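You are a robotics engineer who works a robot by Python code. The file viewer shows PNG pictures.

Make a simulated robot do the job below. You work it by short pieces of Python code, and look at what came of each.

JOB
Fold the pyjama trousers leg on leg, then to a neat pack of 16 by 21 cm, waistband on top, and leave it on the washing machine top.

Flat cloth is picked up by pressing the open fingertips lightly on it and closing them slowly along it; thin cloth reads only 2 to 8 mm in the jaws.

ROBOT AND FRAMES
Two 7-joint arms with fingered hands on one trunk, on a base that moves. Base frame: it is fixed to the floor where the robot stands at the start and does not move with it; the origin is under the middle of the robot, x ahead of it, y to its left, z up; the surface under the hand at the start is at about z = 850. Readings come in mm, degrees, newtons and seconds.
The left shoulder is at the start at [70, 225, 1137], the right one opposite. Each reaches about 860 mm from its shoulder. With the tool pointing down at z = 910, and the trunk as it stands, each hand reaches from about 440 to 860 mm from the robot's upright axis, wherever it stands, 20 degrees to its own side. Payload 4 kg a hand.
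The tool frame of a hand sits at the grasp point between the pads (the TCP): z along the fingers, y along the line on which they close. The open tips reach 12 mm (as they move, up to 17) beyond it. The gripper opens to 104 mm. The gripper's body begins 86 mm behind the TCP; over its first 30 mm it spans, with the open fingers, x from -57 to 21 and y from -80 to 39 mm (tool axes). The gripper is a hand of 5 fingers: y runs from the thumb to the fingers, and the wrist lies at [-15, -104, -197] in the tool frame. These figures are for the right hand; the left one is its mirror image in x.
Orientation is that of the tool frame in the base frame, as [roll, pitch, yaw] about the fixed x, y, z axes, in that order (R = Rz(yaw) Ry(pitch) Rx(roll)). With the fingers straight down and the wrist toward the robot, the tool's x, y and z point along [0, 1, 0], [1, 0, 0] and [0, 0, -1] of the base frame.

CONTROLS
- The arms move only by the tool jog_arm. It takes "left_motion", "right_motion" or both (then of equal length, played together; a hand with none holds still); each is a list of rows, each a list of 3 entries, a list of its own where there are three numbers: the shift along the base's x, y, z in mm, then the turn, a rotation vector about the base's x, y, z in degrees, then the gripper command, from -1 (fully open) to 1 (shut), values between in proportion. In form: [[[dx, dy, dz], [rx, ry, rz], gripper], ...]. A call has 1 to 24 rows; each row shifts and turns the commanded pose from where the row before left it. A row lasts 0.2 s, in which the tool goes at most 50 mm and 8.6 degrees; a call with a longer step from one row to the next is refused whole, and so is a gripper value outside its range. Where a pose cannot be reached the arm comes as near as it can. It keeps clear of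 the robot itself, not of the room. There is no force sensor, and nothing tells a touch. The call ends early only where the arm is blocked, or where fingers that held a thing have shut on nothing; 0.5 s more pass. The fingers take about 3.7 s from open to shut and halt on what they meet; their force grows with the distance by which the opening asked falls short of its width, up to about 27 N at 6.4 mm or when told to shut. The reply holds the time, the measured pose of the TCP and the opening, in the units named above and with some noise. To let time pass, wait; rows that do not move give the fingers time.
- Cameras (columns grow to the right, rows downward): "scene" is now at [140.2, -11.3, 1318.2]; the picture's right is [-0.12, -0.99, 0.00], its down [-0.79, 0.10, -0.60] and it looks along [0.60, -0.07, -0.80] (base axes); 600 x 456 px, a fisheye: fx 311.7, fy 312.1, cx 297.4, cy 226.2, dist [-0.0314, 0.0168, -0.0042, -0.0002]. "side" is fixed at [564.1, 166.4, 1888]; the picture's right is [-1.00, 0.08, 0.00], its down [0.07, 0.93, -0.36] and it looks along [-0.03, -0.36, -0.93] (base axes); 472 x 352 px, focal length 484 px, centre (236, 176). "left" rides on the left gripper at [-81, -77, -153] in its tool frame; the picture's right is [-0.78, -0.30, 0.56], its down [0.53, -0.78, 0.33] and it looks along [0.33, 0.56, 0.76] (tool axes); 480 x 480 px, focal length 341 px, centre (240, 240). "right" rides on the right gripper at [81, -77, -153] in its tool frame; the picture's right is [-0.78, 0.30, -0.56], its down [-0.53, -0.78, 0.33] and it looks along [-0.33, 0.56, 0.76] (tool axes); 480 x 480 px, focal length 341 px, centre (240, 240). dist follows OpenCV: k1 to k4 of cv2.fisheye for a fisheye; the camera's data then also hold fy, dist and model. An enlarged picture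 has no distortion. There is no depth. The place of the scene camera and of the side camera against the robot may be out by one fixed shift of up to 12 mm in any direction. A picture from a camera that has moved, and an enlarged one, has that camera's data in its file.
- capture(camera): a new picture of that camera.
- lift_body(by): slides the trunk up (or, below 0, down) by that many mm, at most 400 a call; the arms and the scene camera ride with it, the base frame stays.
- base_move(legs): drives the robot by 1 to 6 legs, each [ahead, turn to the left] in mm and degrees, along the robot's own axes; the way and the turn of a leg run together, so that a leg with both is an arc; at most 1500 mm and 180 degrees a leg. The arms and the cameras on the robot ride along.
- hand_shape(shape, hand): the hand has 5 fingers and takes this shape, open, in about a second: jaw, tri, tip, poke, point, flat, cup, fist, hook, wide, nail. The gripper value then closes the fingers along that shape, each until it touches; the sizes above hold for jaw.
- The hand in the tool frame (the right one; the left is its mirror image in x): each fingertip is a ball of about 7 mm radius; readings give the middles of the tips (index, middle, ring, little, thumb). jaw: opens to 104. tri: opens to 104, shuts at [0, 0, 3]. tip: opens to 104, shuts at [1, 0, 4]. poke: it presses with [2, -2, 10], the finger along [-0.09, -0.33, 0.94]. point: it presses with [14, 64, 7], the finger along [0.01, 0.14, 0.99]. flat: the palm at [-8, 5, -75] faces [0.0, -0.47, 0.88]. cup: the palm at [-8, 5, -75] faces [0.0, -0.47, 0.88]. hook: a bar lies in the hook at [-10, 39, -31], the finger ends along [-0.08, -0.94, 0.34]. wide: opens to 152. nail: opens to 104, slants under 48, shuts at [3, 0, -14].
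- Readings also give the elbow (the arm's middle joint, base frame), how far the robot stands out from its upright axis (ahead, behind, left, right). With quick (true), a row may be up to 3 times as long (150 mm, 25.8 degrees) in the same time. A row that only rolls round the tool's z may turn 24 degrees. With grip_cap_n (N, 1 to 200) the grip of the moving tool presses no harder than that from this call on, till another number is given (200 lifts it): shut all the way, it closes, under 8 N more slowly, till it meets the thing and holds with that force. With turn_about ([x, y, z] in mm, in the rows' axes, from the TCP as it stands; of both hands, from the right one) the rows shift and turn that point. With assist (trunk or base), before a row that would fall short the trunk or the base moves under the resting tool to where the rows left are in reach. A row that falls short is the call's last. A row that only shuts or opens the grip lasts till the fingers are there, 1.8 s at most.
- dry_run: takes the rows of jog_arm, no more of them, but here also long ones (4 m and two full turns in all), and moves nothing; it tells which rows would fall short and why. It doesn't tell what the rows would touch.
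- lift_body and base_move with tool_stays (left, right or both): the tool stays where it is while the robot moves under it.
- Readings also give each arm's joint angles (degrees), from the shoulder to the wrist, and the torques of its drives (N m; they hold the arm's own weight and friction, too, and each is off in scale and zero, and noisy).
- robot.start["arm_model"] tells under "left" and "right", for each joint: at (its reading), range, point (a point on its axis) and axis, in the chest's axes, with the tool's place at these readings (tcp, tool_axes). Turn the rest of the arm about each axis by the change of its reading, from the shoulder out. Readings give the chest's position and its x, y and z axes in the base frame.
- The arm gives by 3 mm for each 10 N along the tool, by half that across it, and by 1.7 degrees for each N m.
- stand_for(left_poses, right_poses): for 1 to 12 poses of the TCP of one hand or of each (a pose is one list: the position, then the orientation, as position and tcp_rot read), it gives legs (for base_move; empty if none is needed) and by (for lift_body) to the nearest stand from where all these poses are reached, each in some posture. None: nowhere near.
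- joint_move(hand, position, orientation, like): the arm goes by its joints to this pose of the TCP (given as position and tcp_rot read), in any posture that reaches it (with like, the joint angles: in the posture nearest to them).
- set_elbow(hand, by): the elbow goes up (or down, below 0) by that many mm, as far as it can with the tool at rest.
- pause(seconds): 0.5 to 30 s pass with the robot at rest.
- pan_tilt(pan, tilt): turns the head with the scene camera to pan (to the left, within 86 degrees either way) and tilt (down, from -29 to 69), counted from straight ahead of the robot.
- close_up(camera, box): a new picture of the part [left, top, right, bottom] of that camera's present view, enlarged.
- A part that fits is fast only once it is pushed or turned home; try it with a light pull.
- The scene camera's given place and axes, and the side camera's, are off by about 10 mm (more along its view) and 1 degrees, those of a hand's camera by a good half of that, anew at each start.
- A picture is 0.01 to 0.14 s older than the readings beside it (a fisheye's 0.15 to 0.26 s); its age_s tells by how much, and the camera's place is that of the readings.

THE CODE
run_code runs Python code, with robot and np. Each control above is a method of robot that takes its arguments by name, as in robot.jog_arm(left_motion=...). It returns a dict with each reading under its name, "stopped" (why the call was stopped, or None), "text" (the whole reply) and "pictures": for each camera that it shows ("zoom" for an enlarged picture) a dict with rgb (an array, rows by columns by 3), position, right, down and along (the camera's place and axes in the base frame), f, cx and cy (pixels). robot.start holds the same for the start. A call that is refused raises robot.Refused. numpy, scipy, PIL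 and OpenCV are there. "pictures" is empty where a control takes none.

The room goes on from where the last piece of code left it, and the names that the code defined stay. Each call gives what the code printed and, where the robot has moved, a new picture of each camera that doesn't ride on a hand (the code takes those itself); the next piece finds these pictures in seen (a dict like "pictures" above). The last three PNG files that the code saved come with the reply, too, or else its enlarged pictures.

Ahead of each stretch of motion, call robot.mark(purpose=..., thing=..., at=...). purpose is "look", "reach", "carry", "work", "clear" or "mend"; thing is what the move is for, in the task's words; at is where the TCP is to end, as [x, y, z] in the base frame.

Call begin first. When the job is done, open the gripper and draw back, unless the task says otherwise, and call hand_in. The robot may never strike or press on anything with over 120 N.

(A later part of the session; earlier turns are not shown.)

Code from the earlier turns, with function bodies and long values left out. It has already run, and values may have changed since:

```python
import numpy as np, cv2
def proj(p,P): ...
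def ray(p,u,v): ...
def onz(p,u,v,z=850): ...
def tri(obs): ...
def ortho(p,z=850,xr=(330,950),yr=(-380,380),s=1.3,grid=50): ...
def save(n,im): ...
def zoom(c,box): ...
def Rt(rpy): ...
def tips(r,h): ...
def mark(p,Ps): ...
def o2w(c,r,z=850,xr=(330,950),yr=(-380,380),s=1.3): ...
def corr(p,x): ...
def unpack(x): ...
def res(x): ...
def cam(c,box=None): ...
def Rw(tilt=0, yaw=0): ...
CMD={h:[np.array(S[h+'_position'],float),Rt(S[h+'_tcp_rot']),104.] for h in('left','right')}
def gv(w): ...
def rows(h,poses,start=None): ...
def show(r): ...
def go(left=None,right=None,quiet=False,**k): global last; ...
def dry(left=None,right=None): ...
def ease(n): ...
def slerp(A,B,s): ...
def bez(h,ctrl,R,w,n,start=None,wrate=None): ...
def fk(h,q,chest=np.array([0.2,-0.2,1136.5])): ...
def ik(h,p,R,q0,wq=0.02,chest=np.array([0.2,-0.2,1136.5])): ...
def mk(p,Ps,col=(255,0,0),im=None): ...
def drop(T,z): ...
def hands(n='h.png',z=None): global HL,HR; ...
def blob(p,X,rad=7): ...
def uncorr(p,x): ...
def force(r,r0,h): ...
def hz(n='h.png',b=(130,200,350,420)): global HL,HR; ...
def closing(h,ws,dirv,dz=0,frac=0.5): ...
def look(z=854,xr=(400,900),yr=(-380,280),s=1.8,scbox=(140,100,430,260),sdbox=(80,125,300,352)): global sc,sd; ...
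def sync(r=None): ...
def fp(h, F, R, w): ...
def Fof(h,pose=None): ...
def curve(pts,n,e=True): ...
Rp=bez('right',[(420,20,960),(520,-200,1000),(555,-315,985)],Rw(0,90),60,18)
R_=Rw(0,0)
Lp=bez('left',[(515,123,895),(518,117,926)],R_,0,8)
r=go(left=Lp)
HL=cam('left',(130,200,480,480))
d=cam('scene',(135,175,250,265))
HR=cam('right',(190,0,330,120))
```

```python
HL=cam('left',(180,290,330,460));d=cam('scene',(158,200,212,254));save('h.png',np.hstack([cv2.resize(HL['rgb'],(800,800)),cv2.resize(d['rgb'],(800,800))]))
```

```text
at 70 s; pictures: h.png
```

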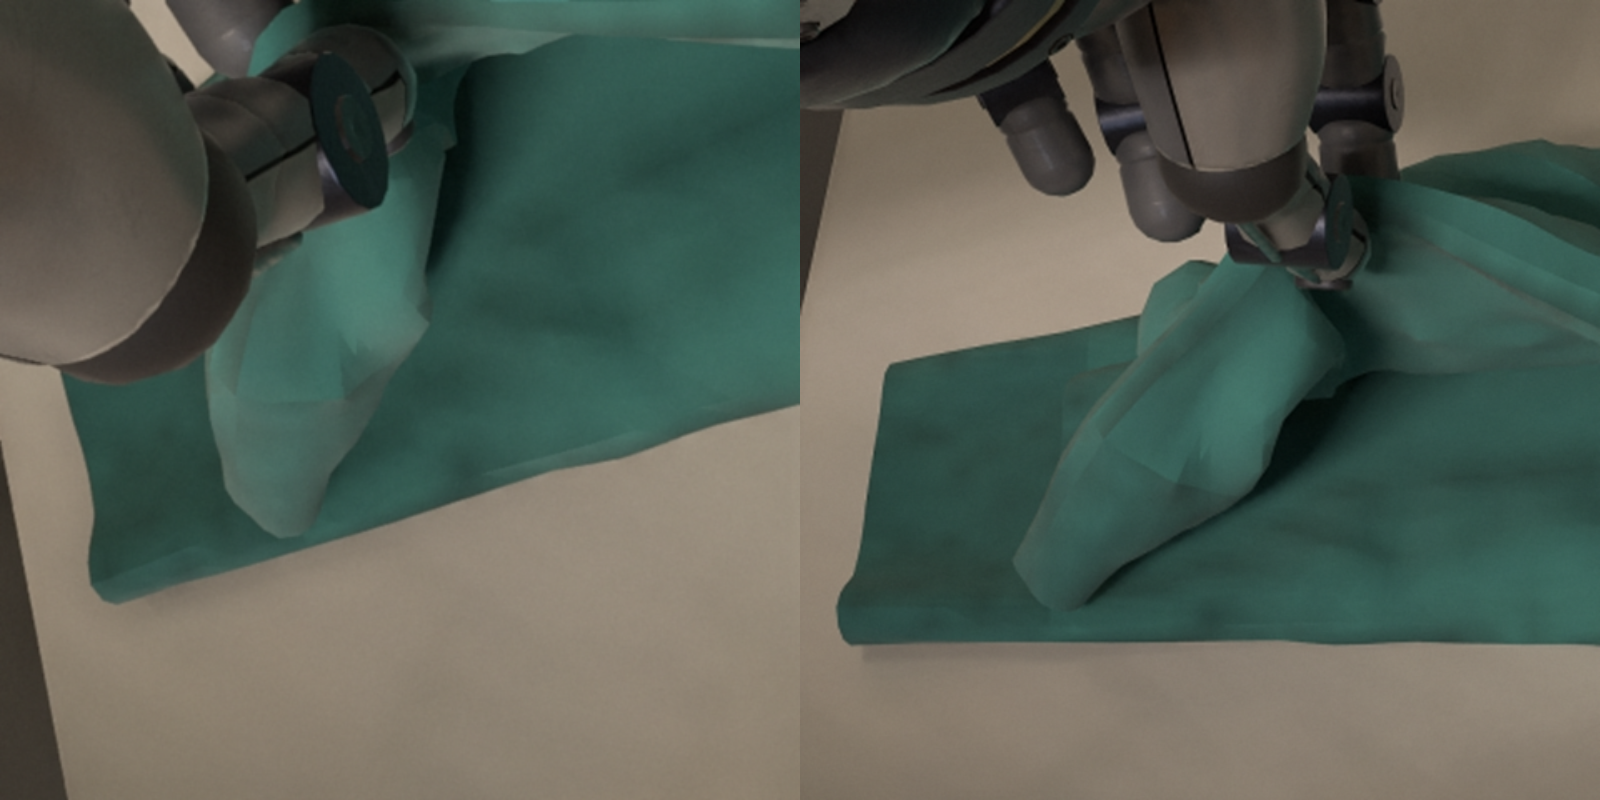

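```python
Lp=bez('left',[(512,122,895),(505,128,873)],R_,0,7)
Lp+=[((505,128,873),R_,w) for w in(8,16,22,28)]
Lp+=bez('left',[(505,130,900),(513,170,908),(514,190,903)],R_,40,8,start=Lp[-1])
r=go(left=Lp);print(tips(r,'left'))
HL=cam('left',(160,200,400,440));d=cam('scene',(145,200,215,258));save('h.png',np.hstack([cv2.resize(mk(HL,drop(tips(r,'left'),866)[[0,1,2,4]]),(800,800)),cv2.resize(d['rgb'],(800,800))]))
```

```text
t 75.5 stopped None
left [513.0, 189.9, 904.0] [179.8, 0.2, 90.1] w 40.9 cmd [514. 190. 903.] 
  tips [[-5.9, 26.9, 3.5], [11.2, 27.1, 4.5], [28.5, 27.1, 0.5], [43.5, 29.9, -11.2], [0.3, -28.2, 3.1]] 
  tq [13.91, 2.98, 7.32, 1.21, -0.89, -0.08, 0.13] q [75.0, 54.9, -80.5, 123.0, 46.7, -78.2, 70.4]
right [553.4, -315.1, 984.7] [180.0, 0.0, 179.9] w 60.1 cmd [ 555. -315.  985.] 
  tips [[6.1, 36.6, 4.0], [-12.0, 37.5, 3.9], [-27.7, 38.5, 0.2], [-41.5, 36.2, -11.4], [0.4, -37.9, 2.8]] 
  tq [15.29, 0.95, 8.2, 1.92, 0.74, 0.23, 0.07] q [80.7, 55.3, -67.3, 73.7, 115.8, -90.6, -69.2]
[[539.9 184.  900.6]
 [540.1 201.1 899.6]
 [540.1 218.4 903.5]
 [542.8 233.5 915.2]
 [484.8 190.1 900.8]]
at 75 s; pictures: scene, side, h.png
```

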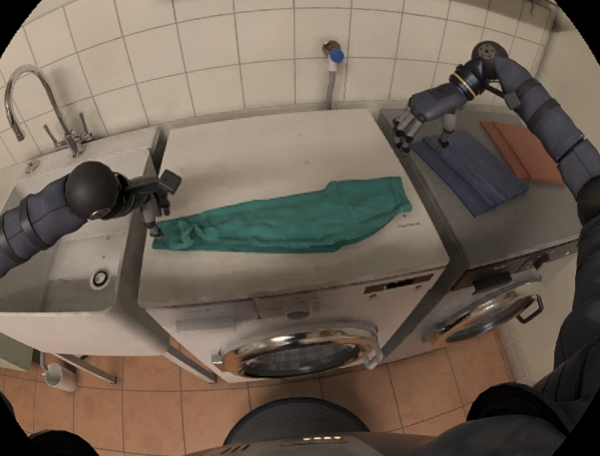

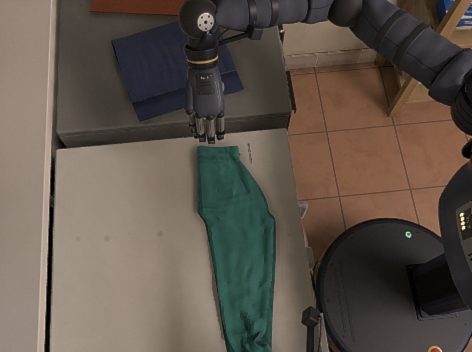

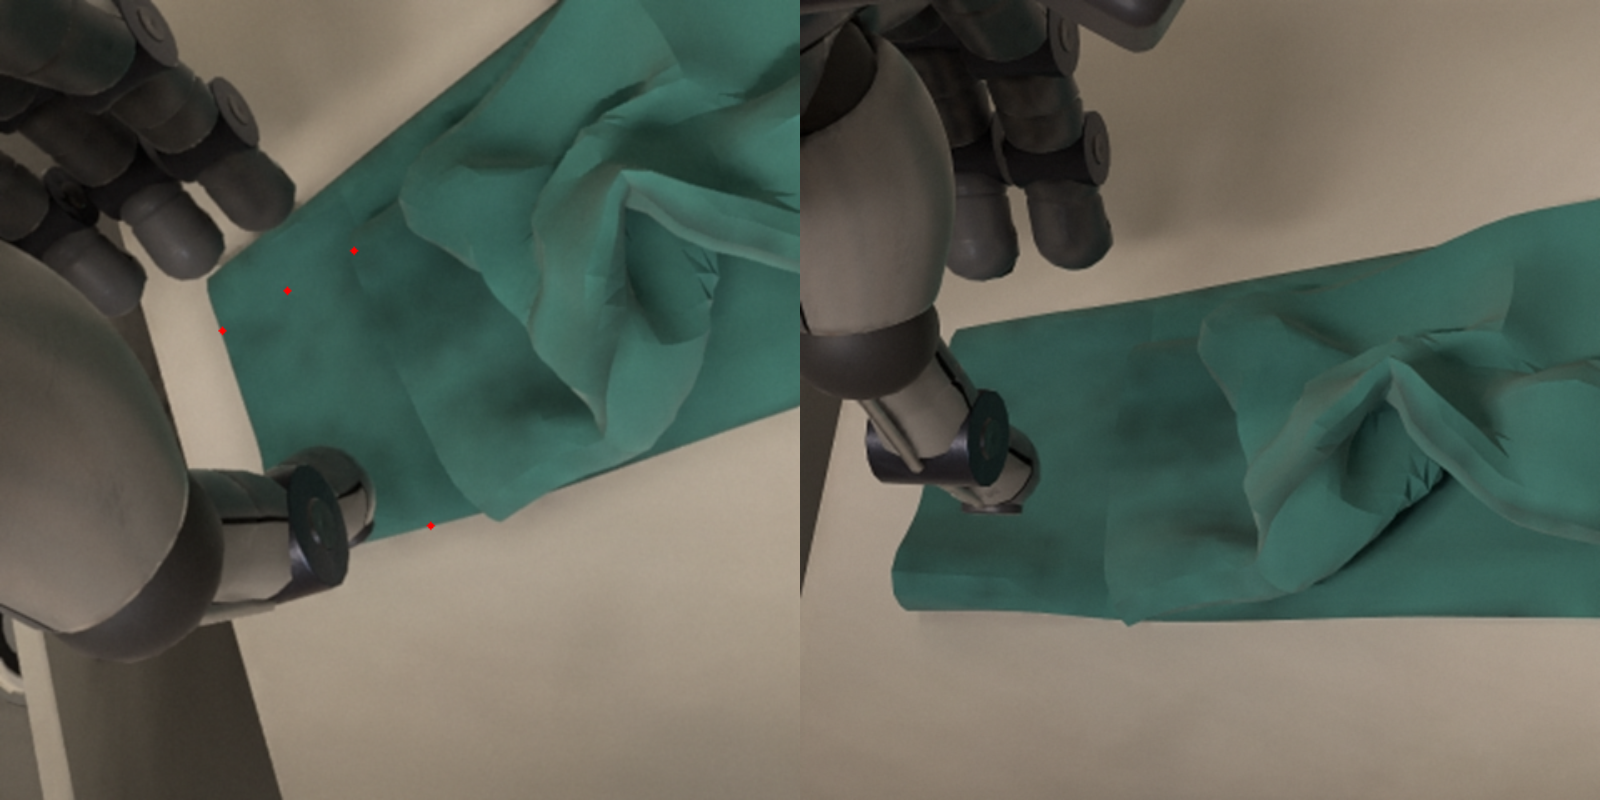

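```python
look(z=858,xr=(400,660),s=2.3,yr=(-340,250),scbox=(145,160,420,265),sdbox=(170,135,300,352))
HL=cam('left');save('h.png',ortho(HL,z=858,xr=(420,620),yr=(0,240),s=4,grid=20))
```

```text
at 75 s; pictures: o1.png, o2.png, h.png
```

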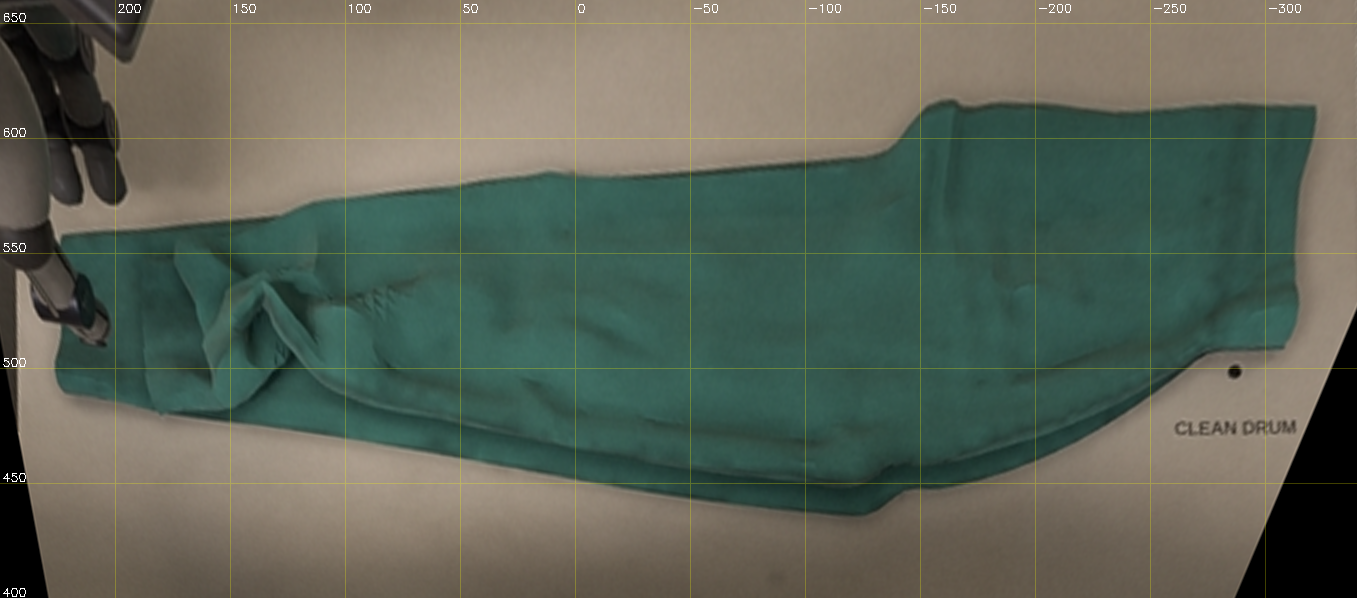

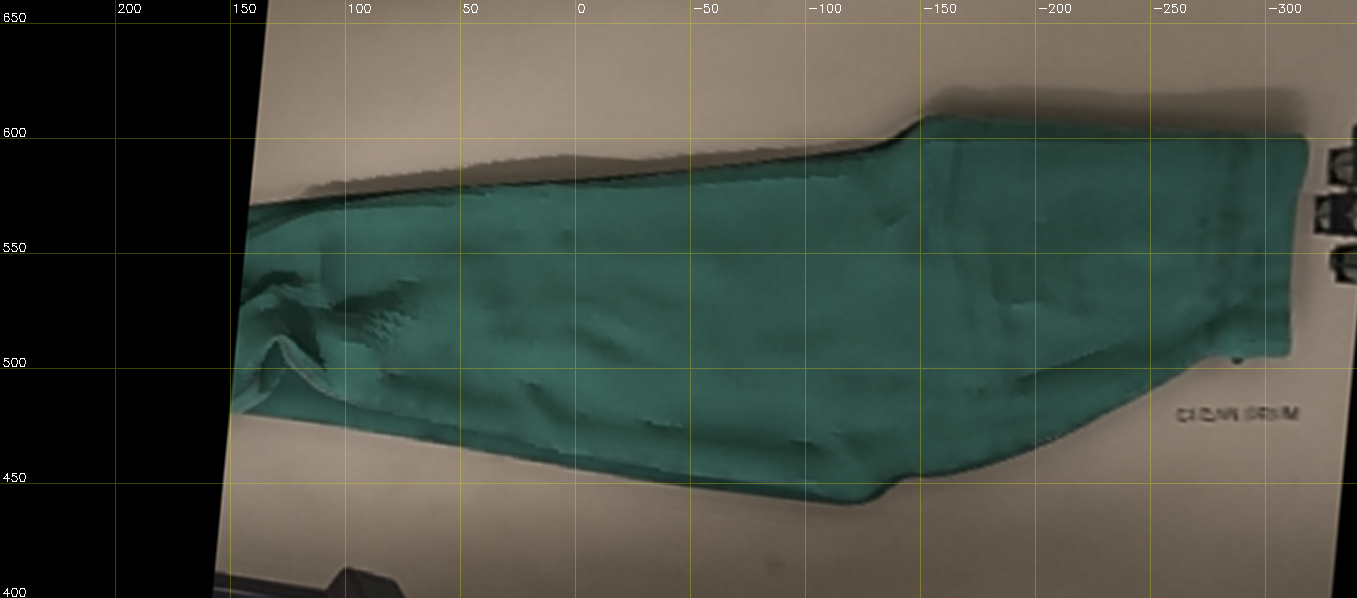

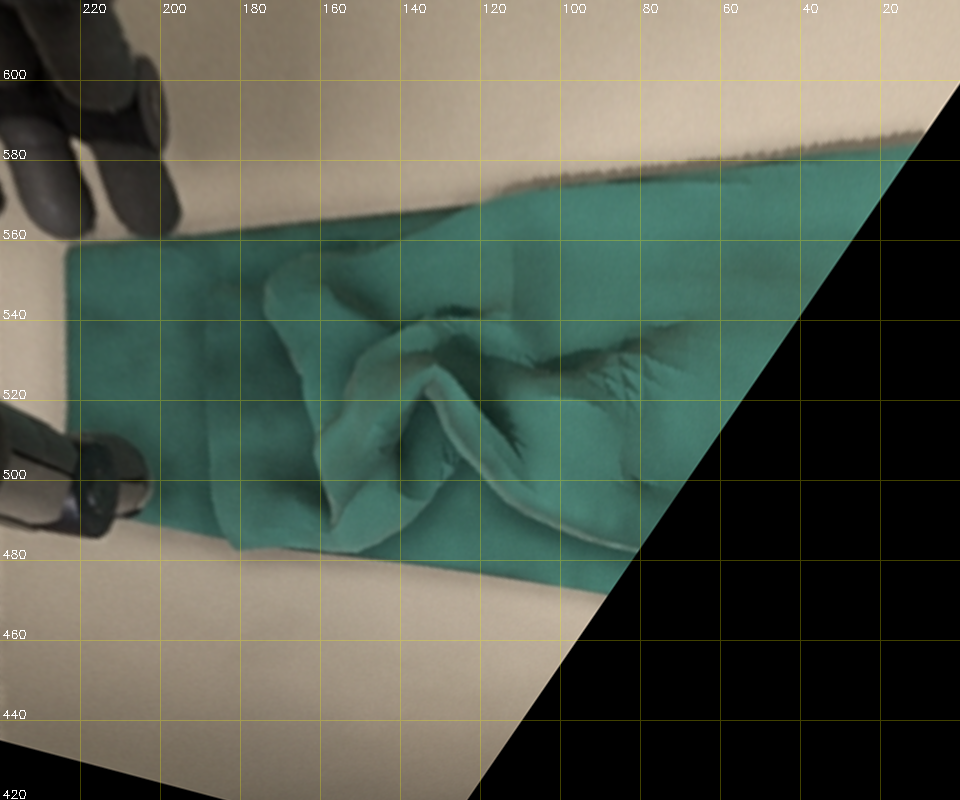

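```python
robot.mark(purpose='reach',thing='pyjama trousers: both legs at the first cross fold',at=[519,69,865])
R_=Rw(0.5,-90)
Lp=bez('left',[(514,170,945),(519,75,935),(519,69,880)],R_,56,18)
dry(left=Lp+[((519,69,864),R_,56),((524,-85,1005),Rw(0,-90),0),((519,60,880),Rw(30,-90),0),((519,130,920),Rw(30,-90),40)])
```

```text
every row is in reach
left fingertips at the last pose, as now bent (base frame): [[512.0, 104.0, 931.0], [529.0, 104.0, 931.0], [546.0, 106.0, 935.0], [561.0, 110.0, 946.0], [518.0, 152.0, 905.0]]
at 75 s; pictures: scene, side
```

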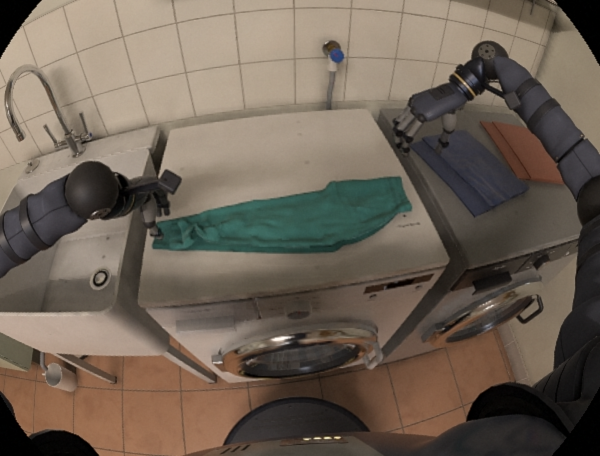

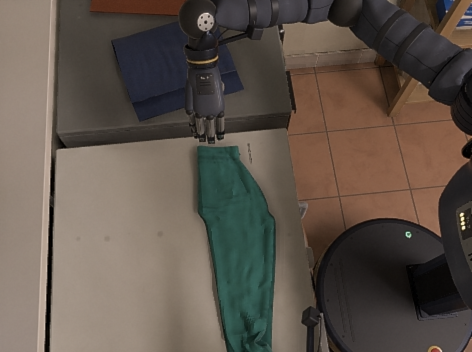

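```python
Lp=bez('left',[(514,170,945),(519,72,945),(519,69,876)],R_,56,19)
r=go(left=Lp);rh=r
r=go(left=bez('left',[(519,69,864.5)],R_,56,4));print(force(r,rh,'left'));print(tips(r,'left'))
HL=cam('left',(130,200,400,470));d=cam('scene',(160,180,270,265));save('h.png',np.hstack([cv2.resize(HL['rgb'],(720,720)),cv2.resize(d['rgb'],(720,720))]))
```

```text
t 79.7 stopped None
left [518.5, 68.8, 876.1] [179.6, -0.1, 0.0] w 54.2 cmd [519.  69. 876.] 
  tips [[-6.2, 35.1, 3.8], [11.4, 35.3, 4.2], [28.2, 35.0, -0.1], [42.8, 37.7, -12.8], [0.1, -36.3, 3.0]] 
  tq [17.06, 2.01, 7.67, 1.3, 0.41, 0.27, 0.09] q [73.1, 37.8, -78.1, 92.7, 100.9, -62.6, -42.3]
right [553.7, -314.9, 984.8] [180.0, 0.0, 179.9] w 60.1 cmd [ 555. -315.  985.] 
  tips [[6.1, 36.6, 4.0], [-12.0, 37.5, 3.9], [-27.7, 38.5, 0.2], [-41.5, 36.2, -11.4], [0.4, -37.9, 2.8]] 
  tq [15.05, 1.04, 8.04, 1.79, 0.76, 0.24, 0.05] q [80.7, 55.2, -67.4, 73.7, 115.8, -90.5, -69.3]
t 81.0 stopped None
left [518.2, 68.5, 866.0] [179.6, -0.1, 0.0] w 54.2 cmd [519.   69.  864.5] 
  tips [[-6.2, 35.1, 3.8], [11.4, 35.3, 4.2], [28.2, 35.0, -0.1], [42.8, 37.7, -12.8], [0.7, -35.6, 2.5]] 
  tq [16.85, 2.32, 7.12, 1.73, 0.24, 0.24, 0.16] q [72.1, 37.6, -78.4, 92.3, 100.3, -61.8, -42.9]
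right [553.6, -314.9, 984.8] [180.0, 0.0, 179.9] w 60.1 cmd [ 555. -315.  985.] 
  tips [[6.1, 36.6, 4.0], [-12.0, 37.5, 3.9], [-27.7, 38.5, 0.2], [-41.5, 36.2, -11.4], [0.4, -37.9, 2.8]] 
  tq [15.15, 1.17, 7.9, 1.81, 0.76, 0.25, 0.06] q [80.7, 55.2, -67.4, 73.7, 115.8, -90.5, -69.3]
[ 1.1 -0.7  0.1]
[[512.   33.4 862.4]
 [529.6  33.2 862.1]
 [546.4  33.5 866.4]
 [561.   30.9 879.1]
 [518.9 104.1 863.3]]
at 81 s; pictures: scene, side, h.png
```

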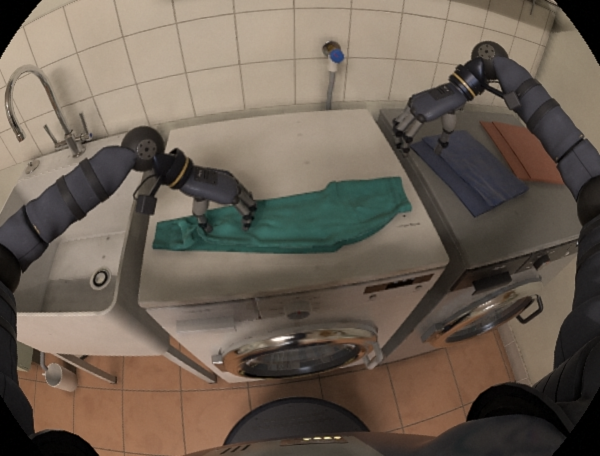

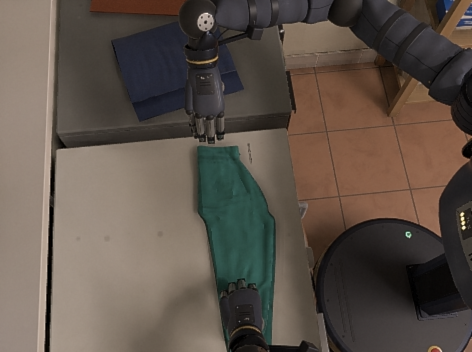

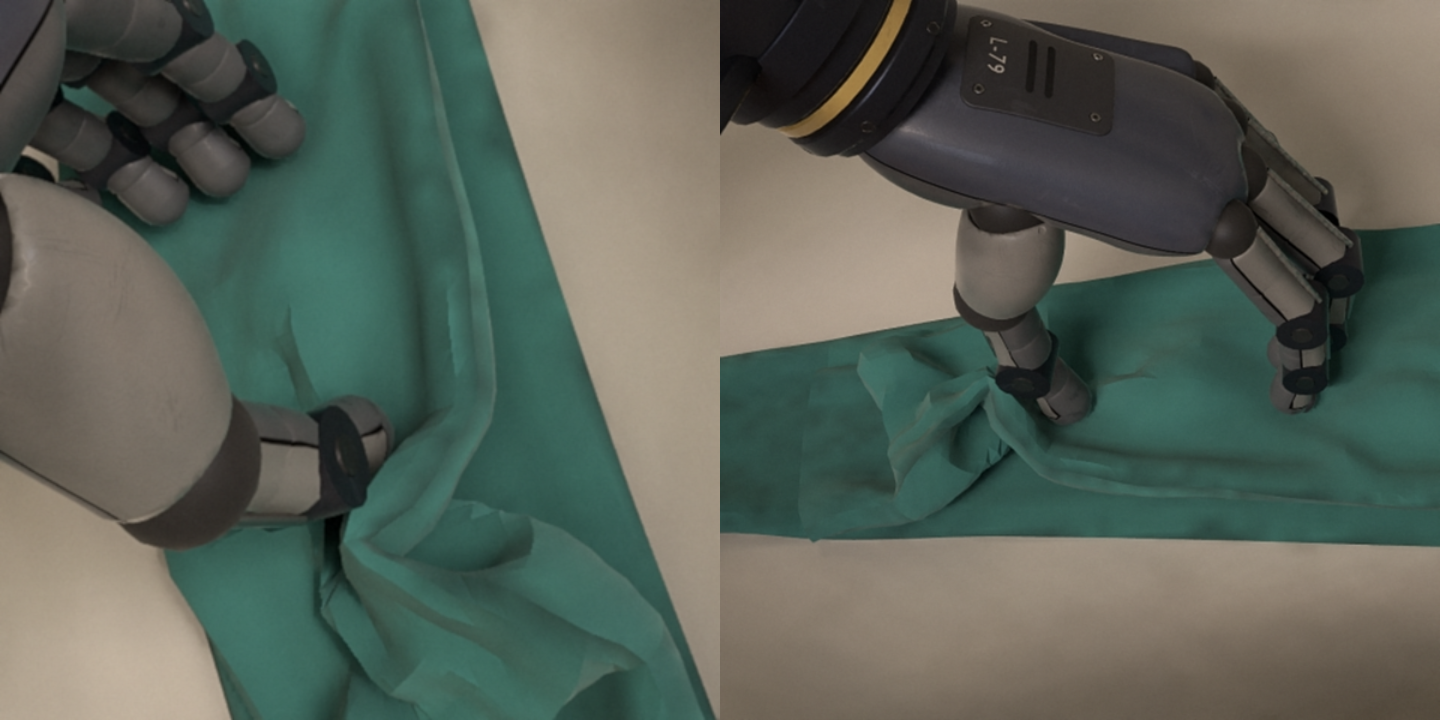

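```python
ps=[((519,69,862.7),R_,56)]
n=16
for i in range(1,n+1):
    s=i/n; ps.append(((519,69-13*s,862.7-0.7*s),R_,max(0,56-3.8*i)))
ps+=[(ps[-1][0],R_,0)]
r=go(left=ps,grip_cap_n=7);print(force(r,rh,'left'));print(tips(r,'left'))
HL=cam('left',(130,200,400,470));d=cam('scene',(160,180,270,265));save('h.png',np.hstack([cv2.resize(HL['rgb'],(720,720)),cv2.resize(d['rgb'],(720,720))]))
```

```text
t 85.2 stopped None
left [517.9, 56.4, 864.9] [179.6, -0.2, 0.0] w 13.9 cmd [519.  56. 862.] 
  tips [[-5.9, 11.8, 2.5], [10.3, 12.0, 3.1], [26.4, 8.4, -0.2], [43.1, 9.6, -13.5], [-0.5, -10.4, 1.1]] 
  tq [16.41, 1.97, 6.85, 1.6, 0.19, 0.17, 0.1] q [72.9, 36.2, -79.7, 92.0, 100.0, -60.6, -41.7]
right [553.4, -314.9, 984.9] [180.0, 0.0, 179.9] w 60.1 cmd [ 555. -315.  985.] 
  tips [[6.1, 36.6, 4.0], [-12.0, 37.5, 3.9], [-27.7, 38.5, 0.2], [-41.5, 36.2, -11.4], [0.4, -37.9, 2.8]] 
  tq [15.24, 0.88, 8.08, 1.75, 0.77, 0.21, 0.06] q [80.7, 55.2, -67.4, 73.7, 115.8, -90.6, -69.3]
[0.7 0.  1.3]
[[512.   44.6 862.5]
 [528.2  44.4 861.9]
 [544.3  48.  865.3]
 [561.   46.9 878.6]
 [517.4  66.8 863.7]]
at 85 s; pictures: scene, side, h.png
```

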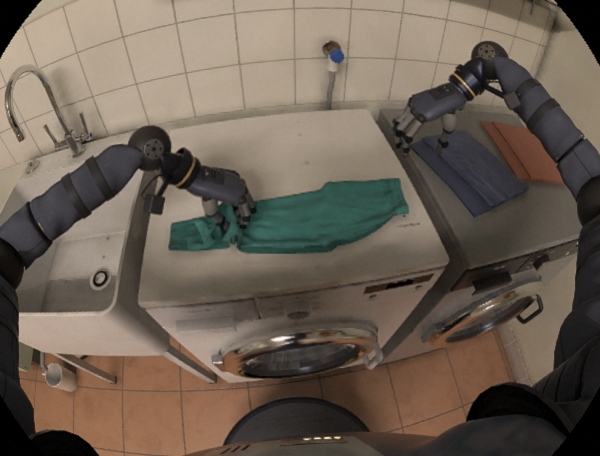

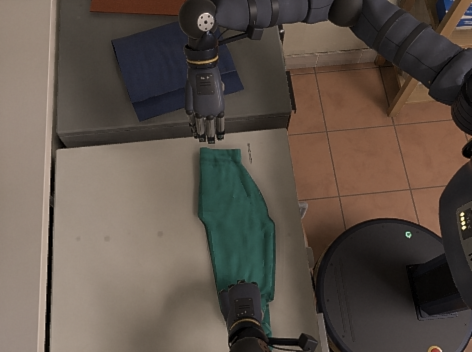

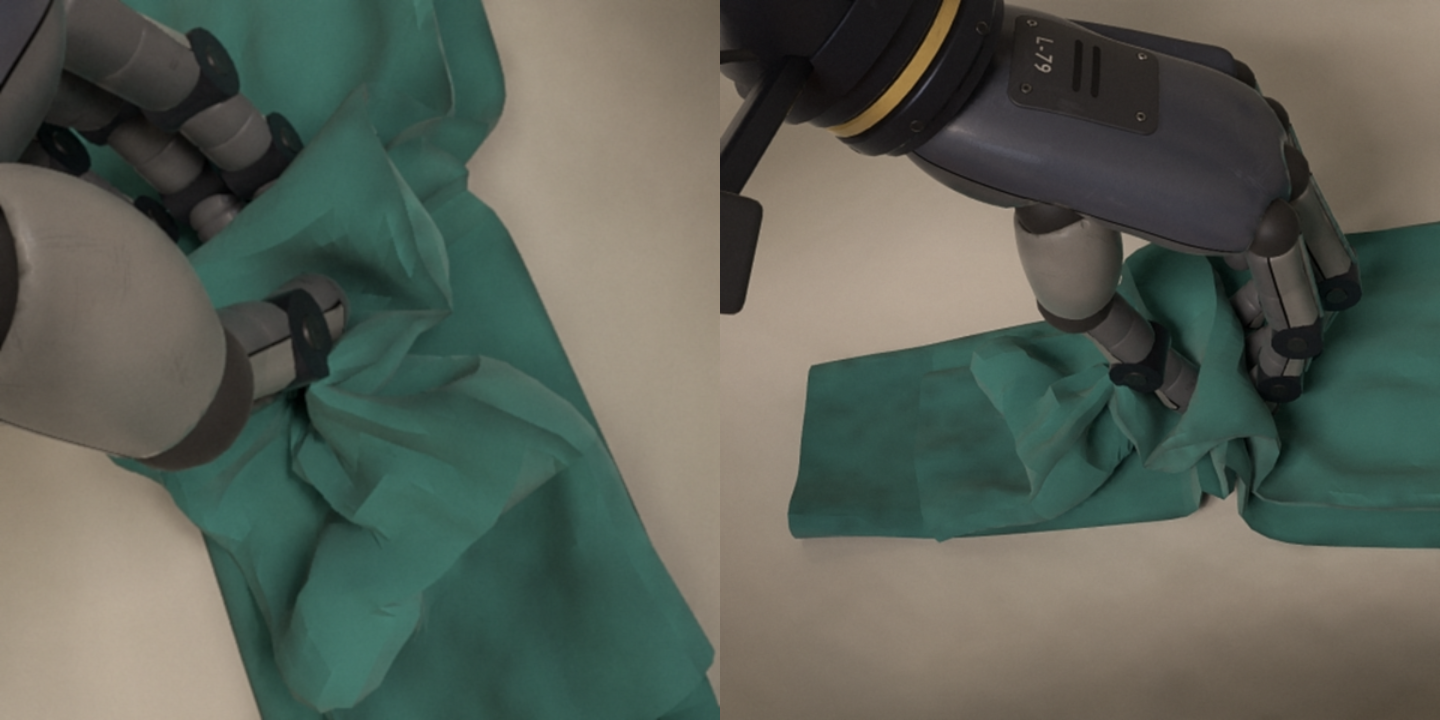

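```python
robot.mark(purpose='work',thing='pyjama trousers: fold the leg ends under',at=[522,-72,1003])
p0=CMD['left'][0]
ps=[(p0,R_,0),(p0+[0,0,1],R_,0)]
ps+=bez('left',[(519,48,900),(521,-20,965),(522,-72,1003)],Rw(0,-90),0,14,start=ps[-1])
r=go(left=ps,grip_cap_n=14)
HL=cam('left');d=cam('scene',(200,130,350,265));save('h.png',np.hstack([cv2.resize(HL['rgb'],(720,720)),cv2.resize(d['rgb'],(720,720))]))
HR=cam('right');save('a.png',cv2.resize(HR['rgb'],(720,720)))
```

```text
t 89.0 stopped None
left [521.7, -72.2, 1004.6] [180.0, -0.1, 0.0] w 9.0 cmd [ 522.  -72. 1003.] 
  tips [[-7.5, 11.0, 4.0], [10.3, 10.9, 2.5], [28.1, 6.6, 1.0], [41.8, 7.6, -12.9], [-1.3, -7.9, 1.3]] 
  tq [18.86, 1.86, 7.73, 0.1, 0.28, 0.54, 0.12] q [88.6, 16.5, -77.3, 82.4, 102.6, -68.3, -26.0]
right [553.8, -314.9, 984.5] [180.0, 0.0, 179.9] w 60.1 cmd [ 555. -315.  985.] 
  tips [[6.1, 36.6, 4.0], [-12.0, 37.5, 3.9], [-27.7, 38.5, 0.2], [-41.5, 36.2, -11.4], [0.4, -37.9, 2.8]] 
  tq [16.08, 0.87, 8.22, 1.66, 0.79, 0.15, 0.11] q [80.7, 55.3, -67.4, 73.7, 115.8, -90.6, -69.3]
at 90 s; pictures: scene, side, h.png, a.png
```

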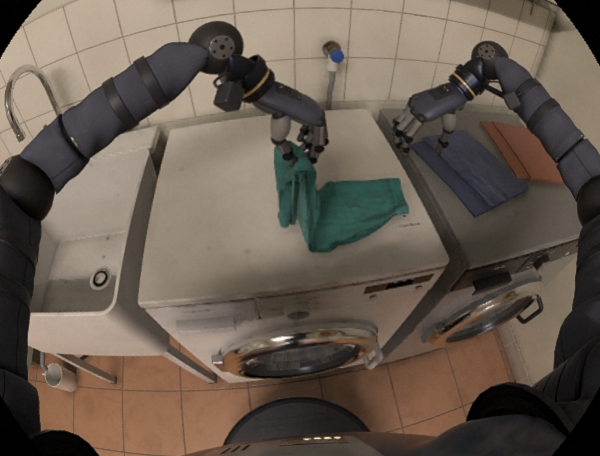

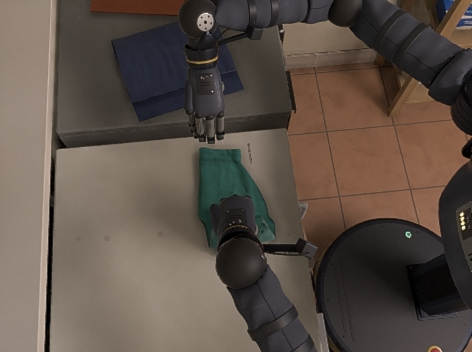

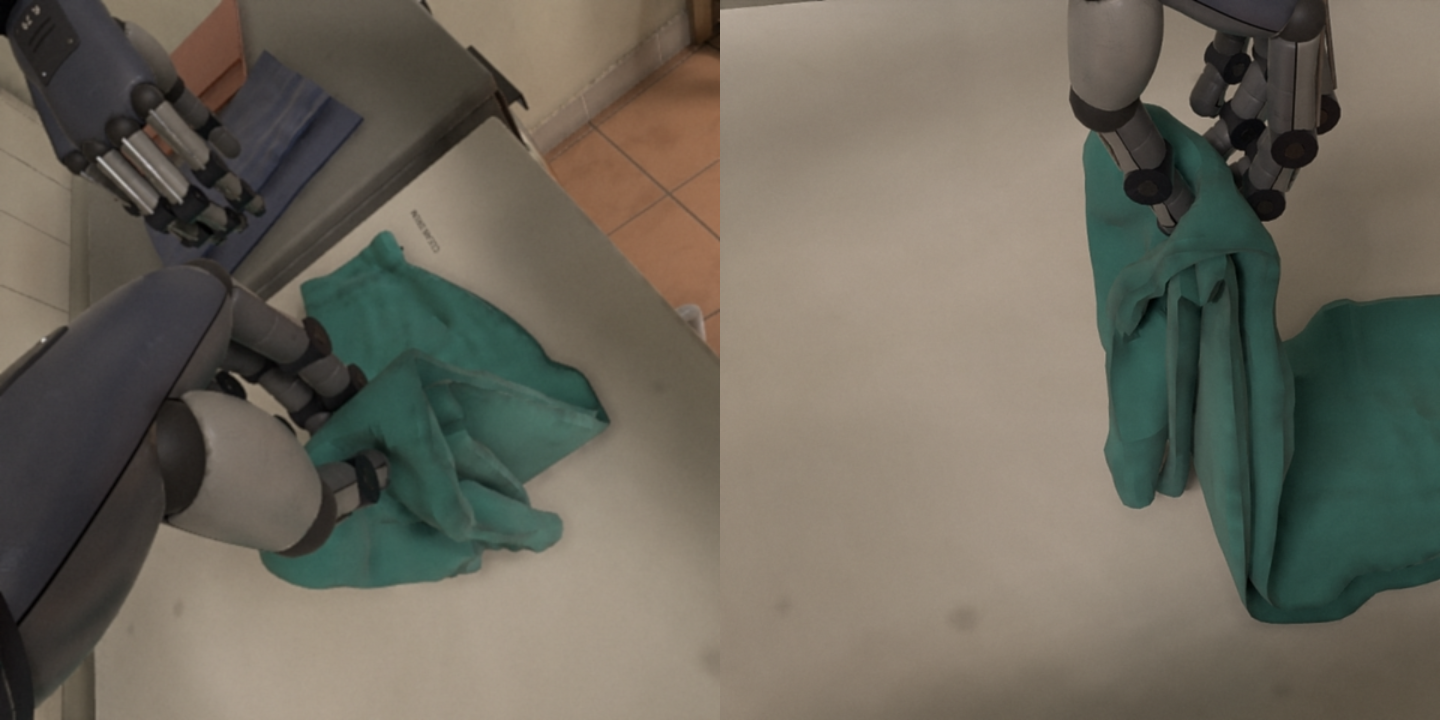

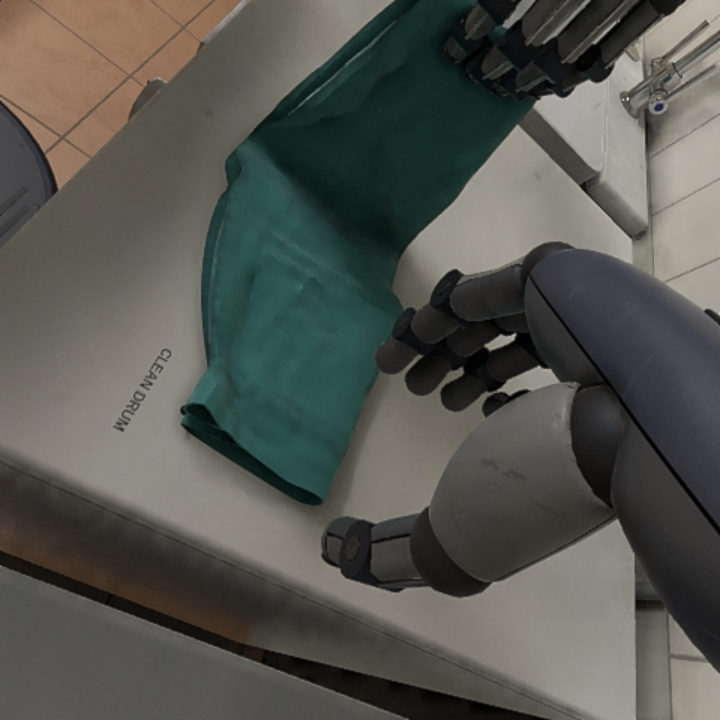

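```python
zl=cam('left',(160,220,420,420));d2=cam('scene',(265,165,335,255));save('h.png',np.hstack([cv2.resize(zl['rgb'],(840,840)),cv2.resize(d2['rgb'],(840,840))]))
print(tri([(HL,553/1.5,535/1.5),(d,415/1.2,500/1.2)]))
print(tri([(HL,608/1.5,424/1.5),(d,533/1.2,617/1.2)]))
```

```text
(array([499.1, -42.5, 871. ]), [np.float64(0.9444501092523059), np.float64(0.9444501092523238)])
(array([445.9, -83.8, 854.7]), [np.float64(1.5250745996081498), np.float64(1.5250745996081916)])
at 90 s; pictures: h.png
```

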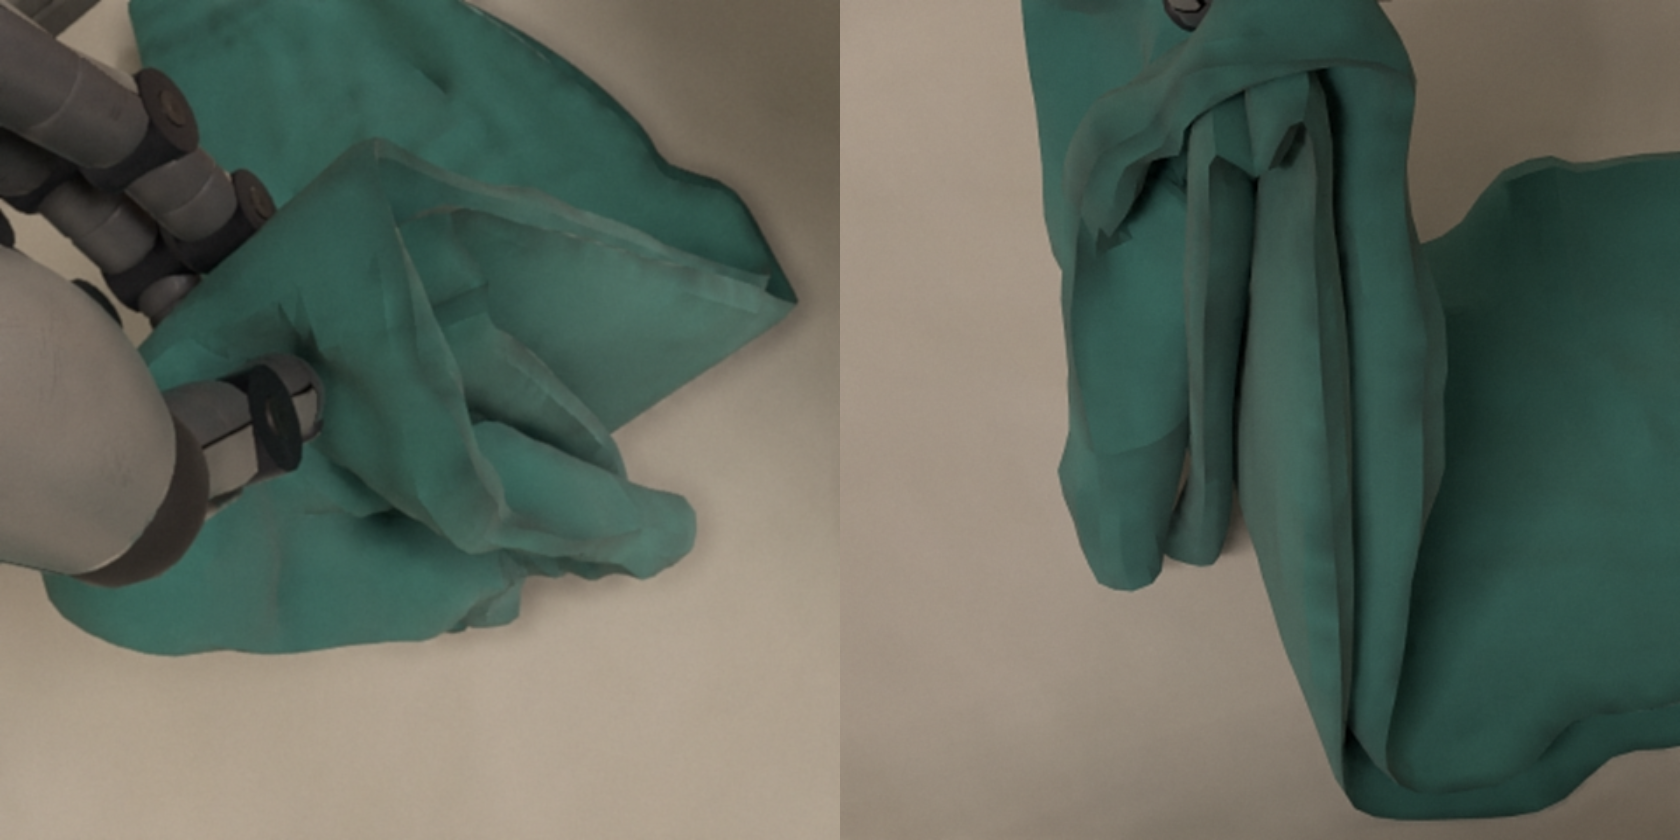

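```python
Lp=bez('left',[(522,-72,980),(521,-30,965),(521,0,940)],Rw(12,-90),0,10)
r=go(left=Lp)
HL=cam('left');d=cam('scene',(200,150,350,265));save('h.png',np.hstack([cv2.resize(HL['rgb'],(720,720)),cv2.resize(d['rgb'],(720,720))]))
```

```text
t 92.0 stopped None
left [519.9, -0.4, 941.0] [168.3, 0.1, 0.2] w 9.0 cmd [521.   0. 940.] 
  tips [[-6.7, 11.4, 4.5], [10.3, 10.9, 2.5], [28.1, 6.6, 1.0], [41.8, 7.6, -12.9], [-1.2, -6.8, 1.8]] 
  tq [18.33, 1.94, 7.85, 1.76, 0.33, 0.52, 0.07] q [73.6, 32.6, -71.8, 92.2, 105.3, -59.4, -39.2]
right [553.7, -314.9, 984.7] [180.0, 0.0, 179.9] w 60.1 cmd [ 555. -315.  985.] 
  tips [[6.1, 36.6, 4.0], [-12.0, 37.5, 3.9], [-27.7, 38.5, 0.2], [-41.5, 36.2, -11.4], [0.4, -37.9, 2.8]] 
  tq [15.43, 0.82, 7.9, 1.84, 0.75, 0.24, 0.11] q [80.7, 55.2, -67.3, 73.7, 115.8, -90.6, -69.3]
at 92 s; pictures: scene, side, h.png
```

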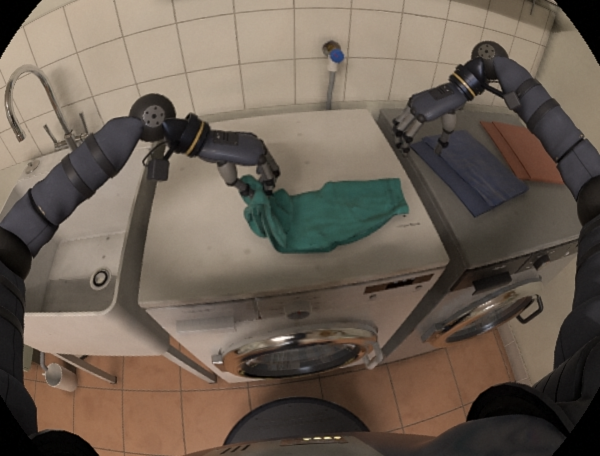

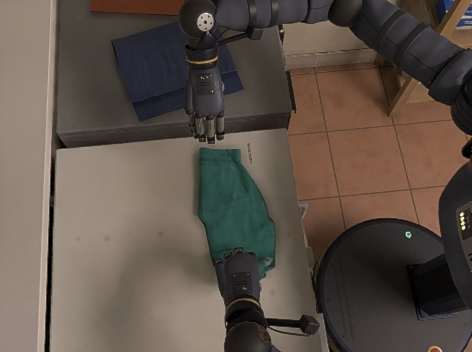

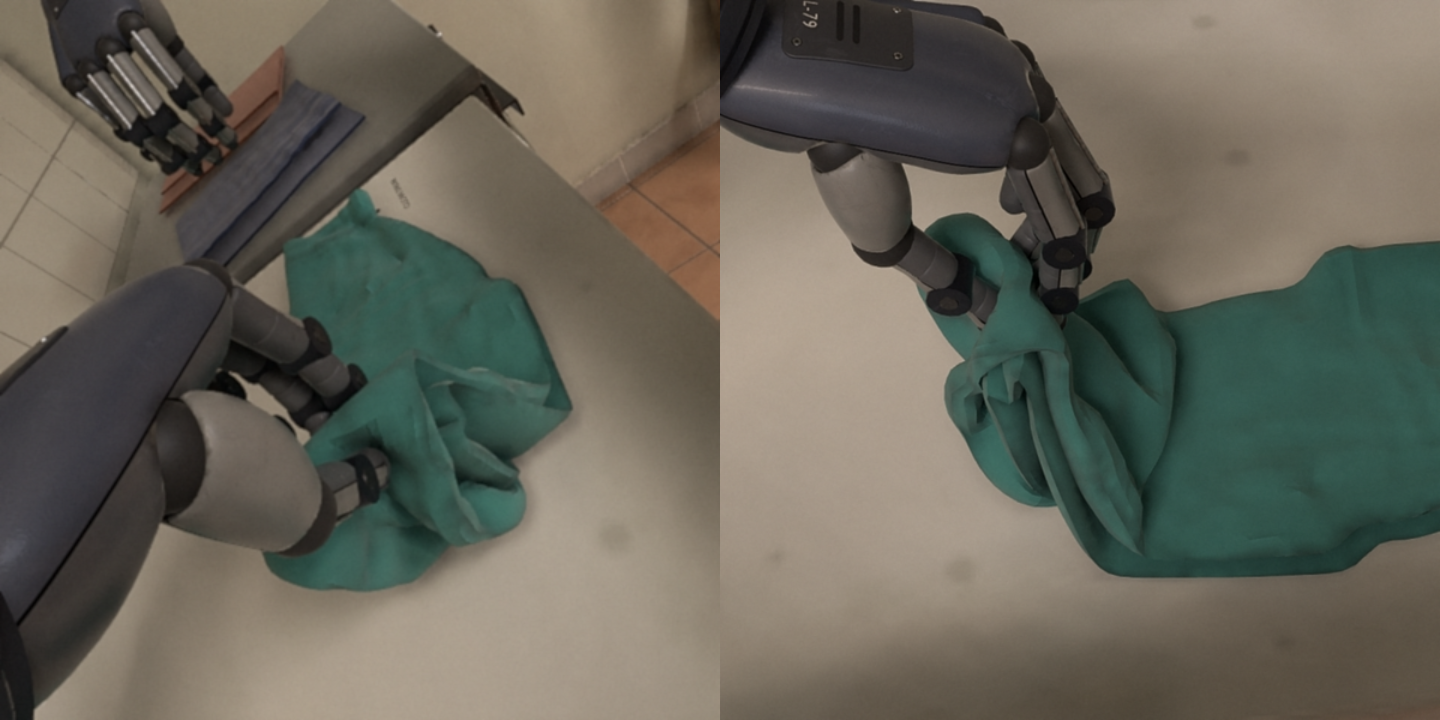

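```python
Lp=bez('left',[(521,45,915),(520,78,890),(520,86,876)],Rw(35,-90),0,11)
r=go(left=Lp)
HL=cam('left');d=cam('scene',(180,160,330,265));save('h.png',np.hstack([cv2.resize(HL['rgb'],(720,720)),cv2.resize(d['rgb'],(720,720))]))
look(z=860,xr=(400,660),s=2.3,yr=(-340,250),scbox=(145,160,420,265),sdbox=(170,135,300,352))
```

```text
t 95.3 stopped None
left [519.1, 86.0, 877.1] [145.3, 0.2, 0.2] w 9.0 cmd [520.  86. 876.] 
  tips [[-6.7, 11.4, 4.5], [9.9, 10.8, 4.0], [28.1, 6.6, 1.0], [41.8, 7.6, -12.9], [-1.2, -6.8, 1.8]] 
  tq [15.53, 6.32, 6.97, 3.67, 0.73, 0.04, 0.13] q [48.7, 43.7, -55.8, 86.3, 129.2, -58.5, -77.2]
right [553.6, -315.0, 984.7] [180.0, 0.0, 179.9] w 60.1 cmd [ 555. -315.  985.] 
  tips [[6.1, 36.6, 4.0], [-12.0, 37.5, 3.9], [-27.7, 38.5, 0.2], [-41.5, 36.2, -11.4], [0.4, -37.9, 2.8]] 
  tq [15.39, 1.09, 7.99, 1.97, 0.73, 0.21, 0.07] q [80.7, 55.2, -67.4, 73.7, 115.8, -90.6, -69.3]
at 96 s; pictures: scene, side, h.png, o1.png, o2.png
```

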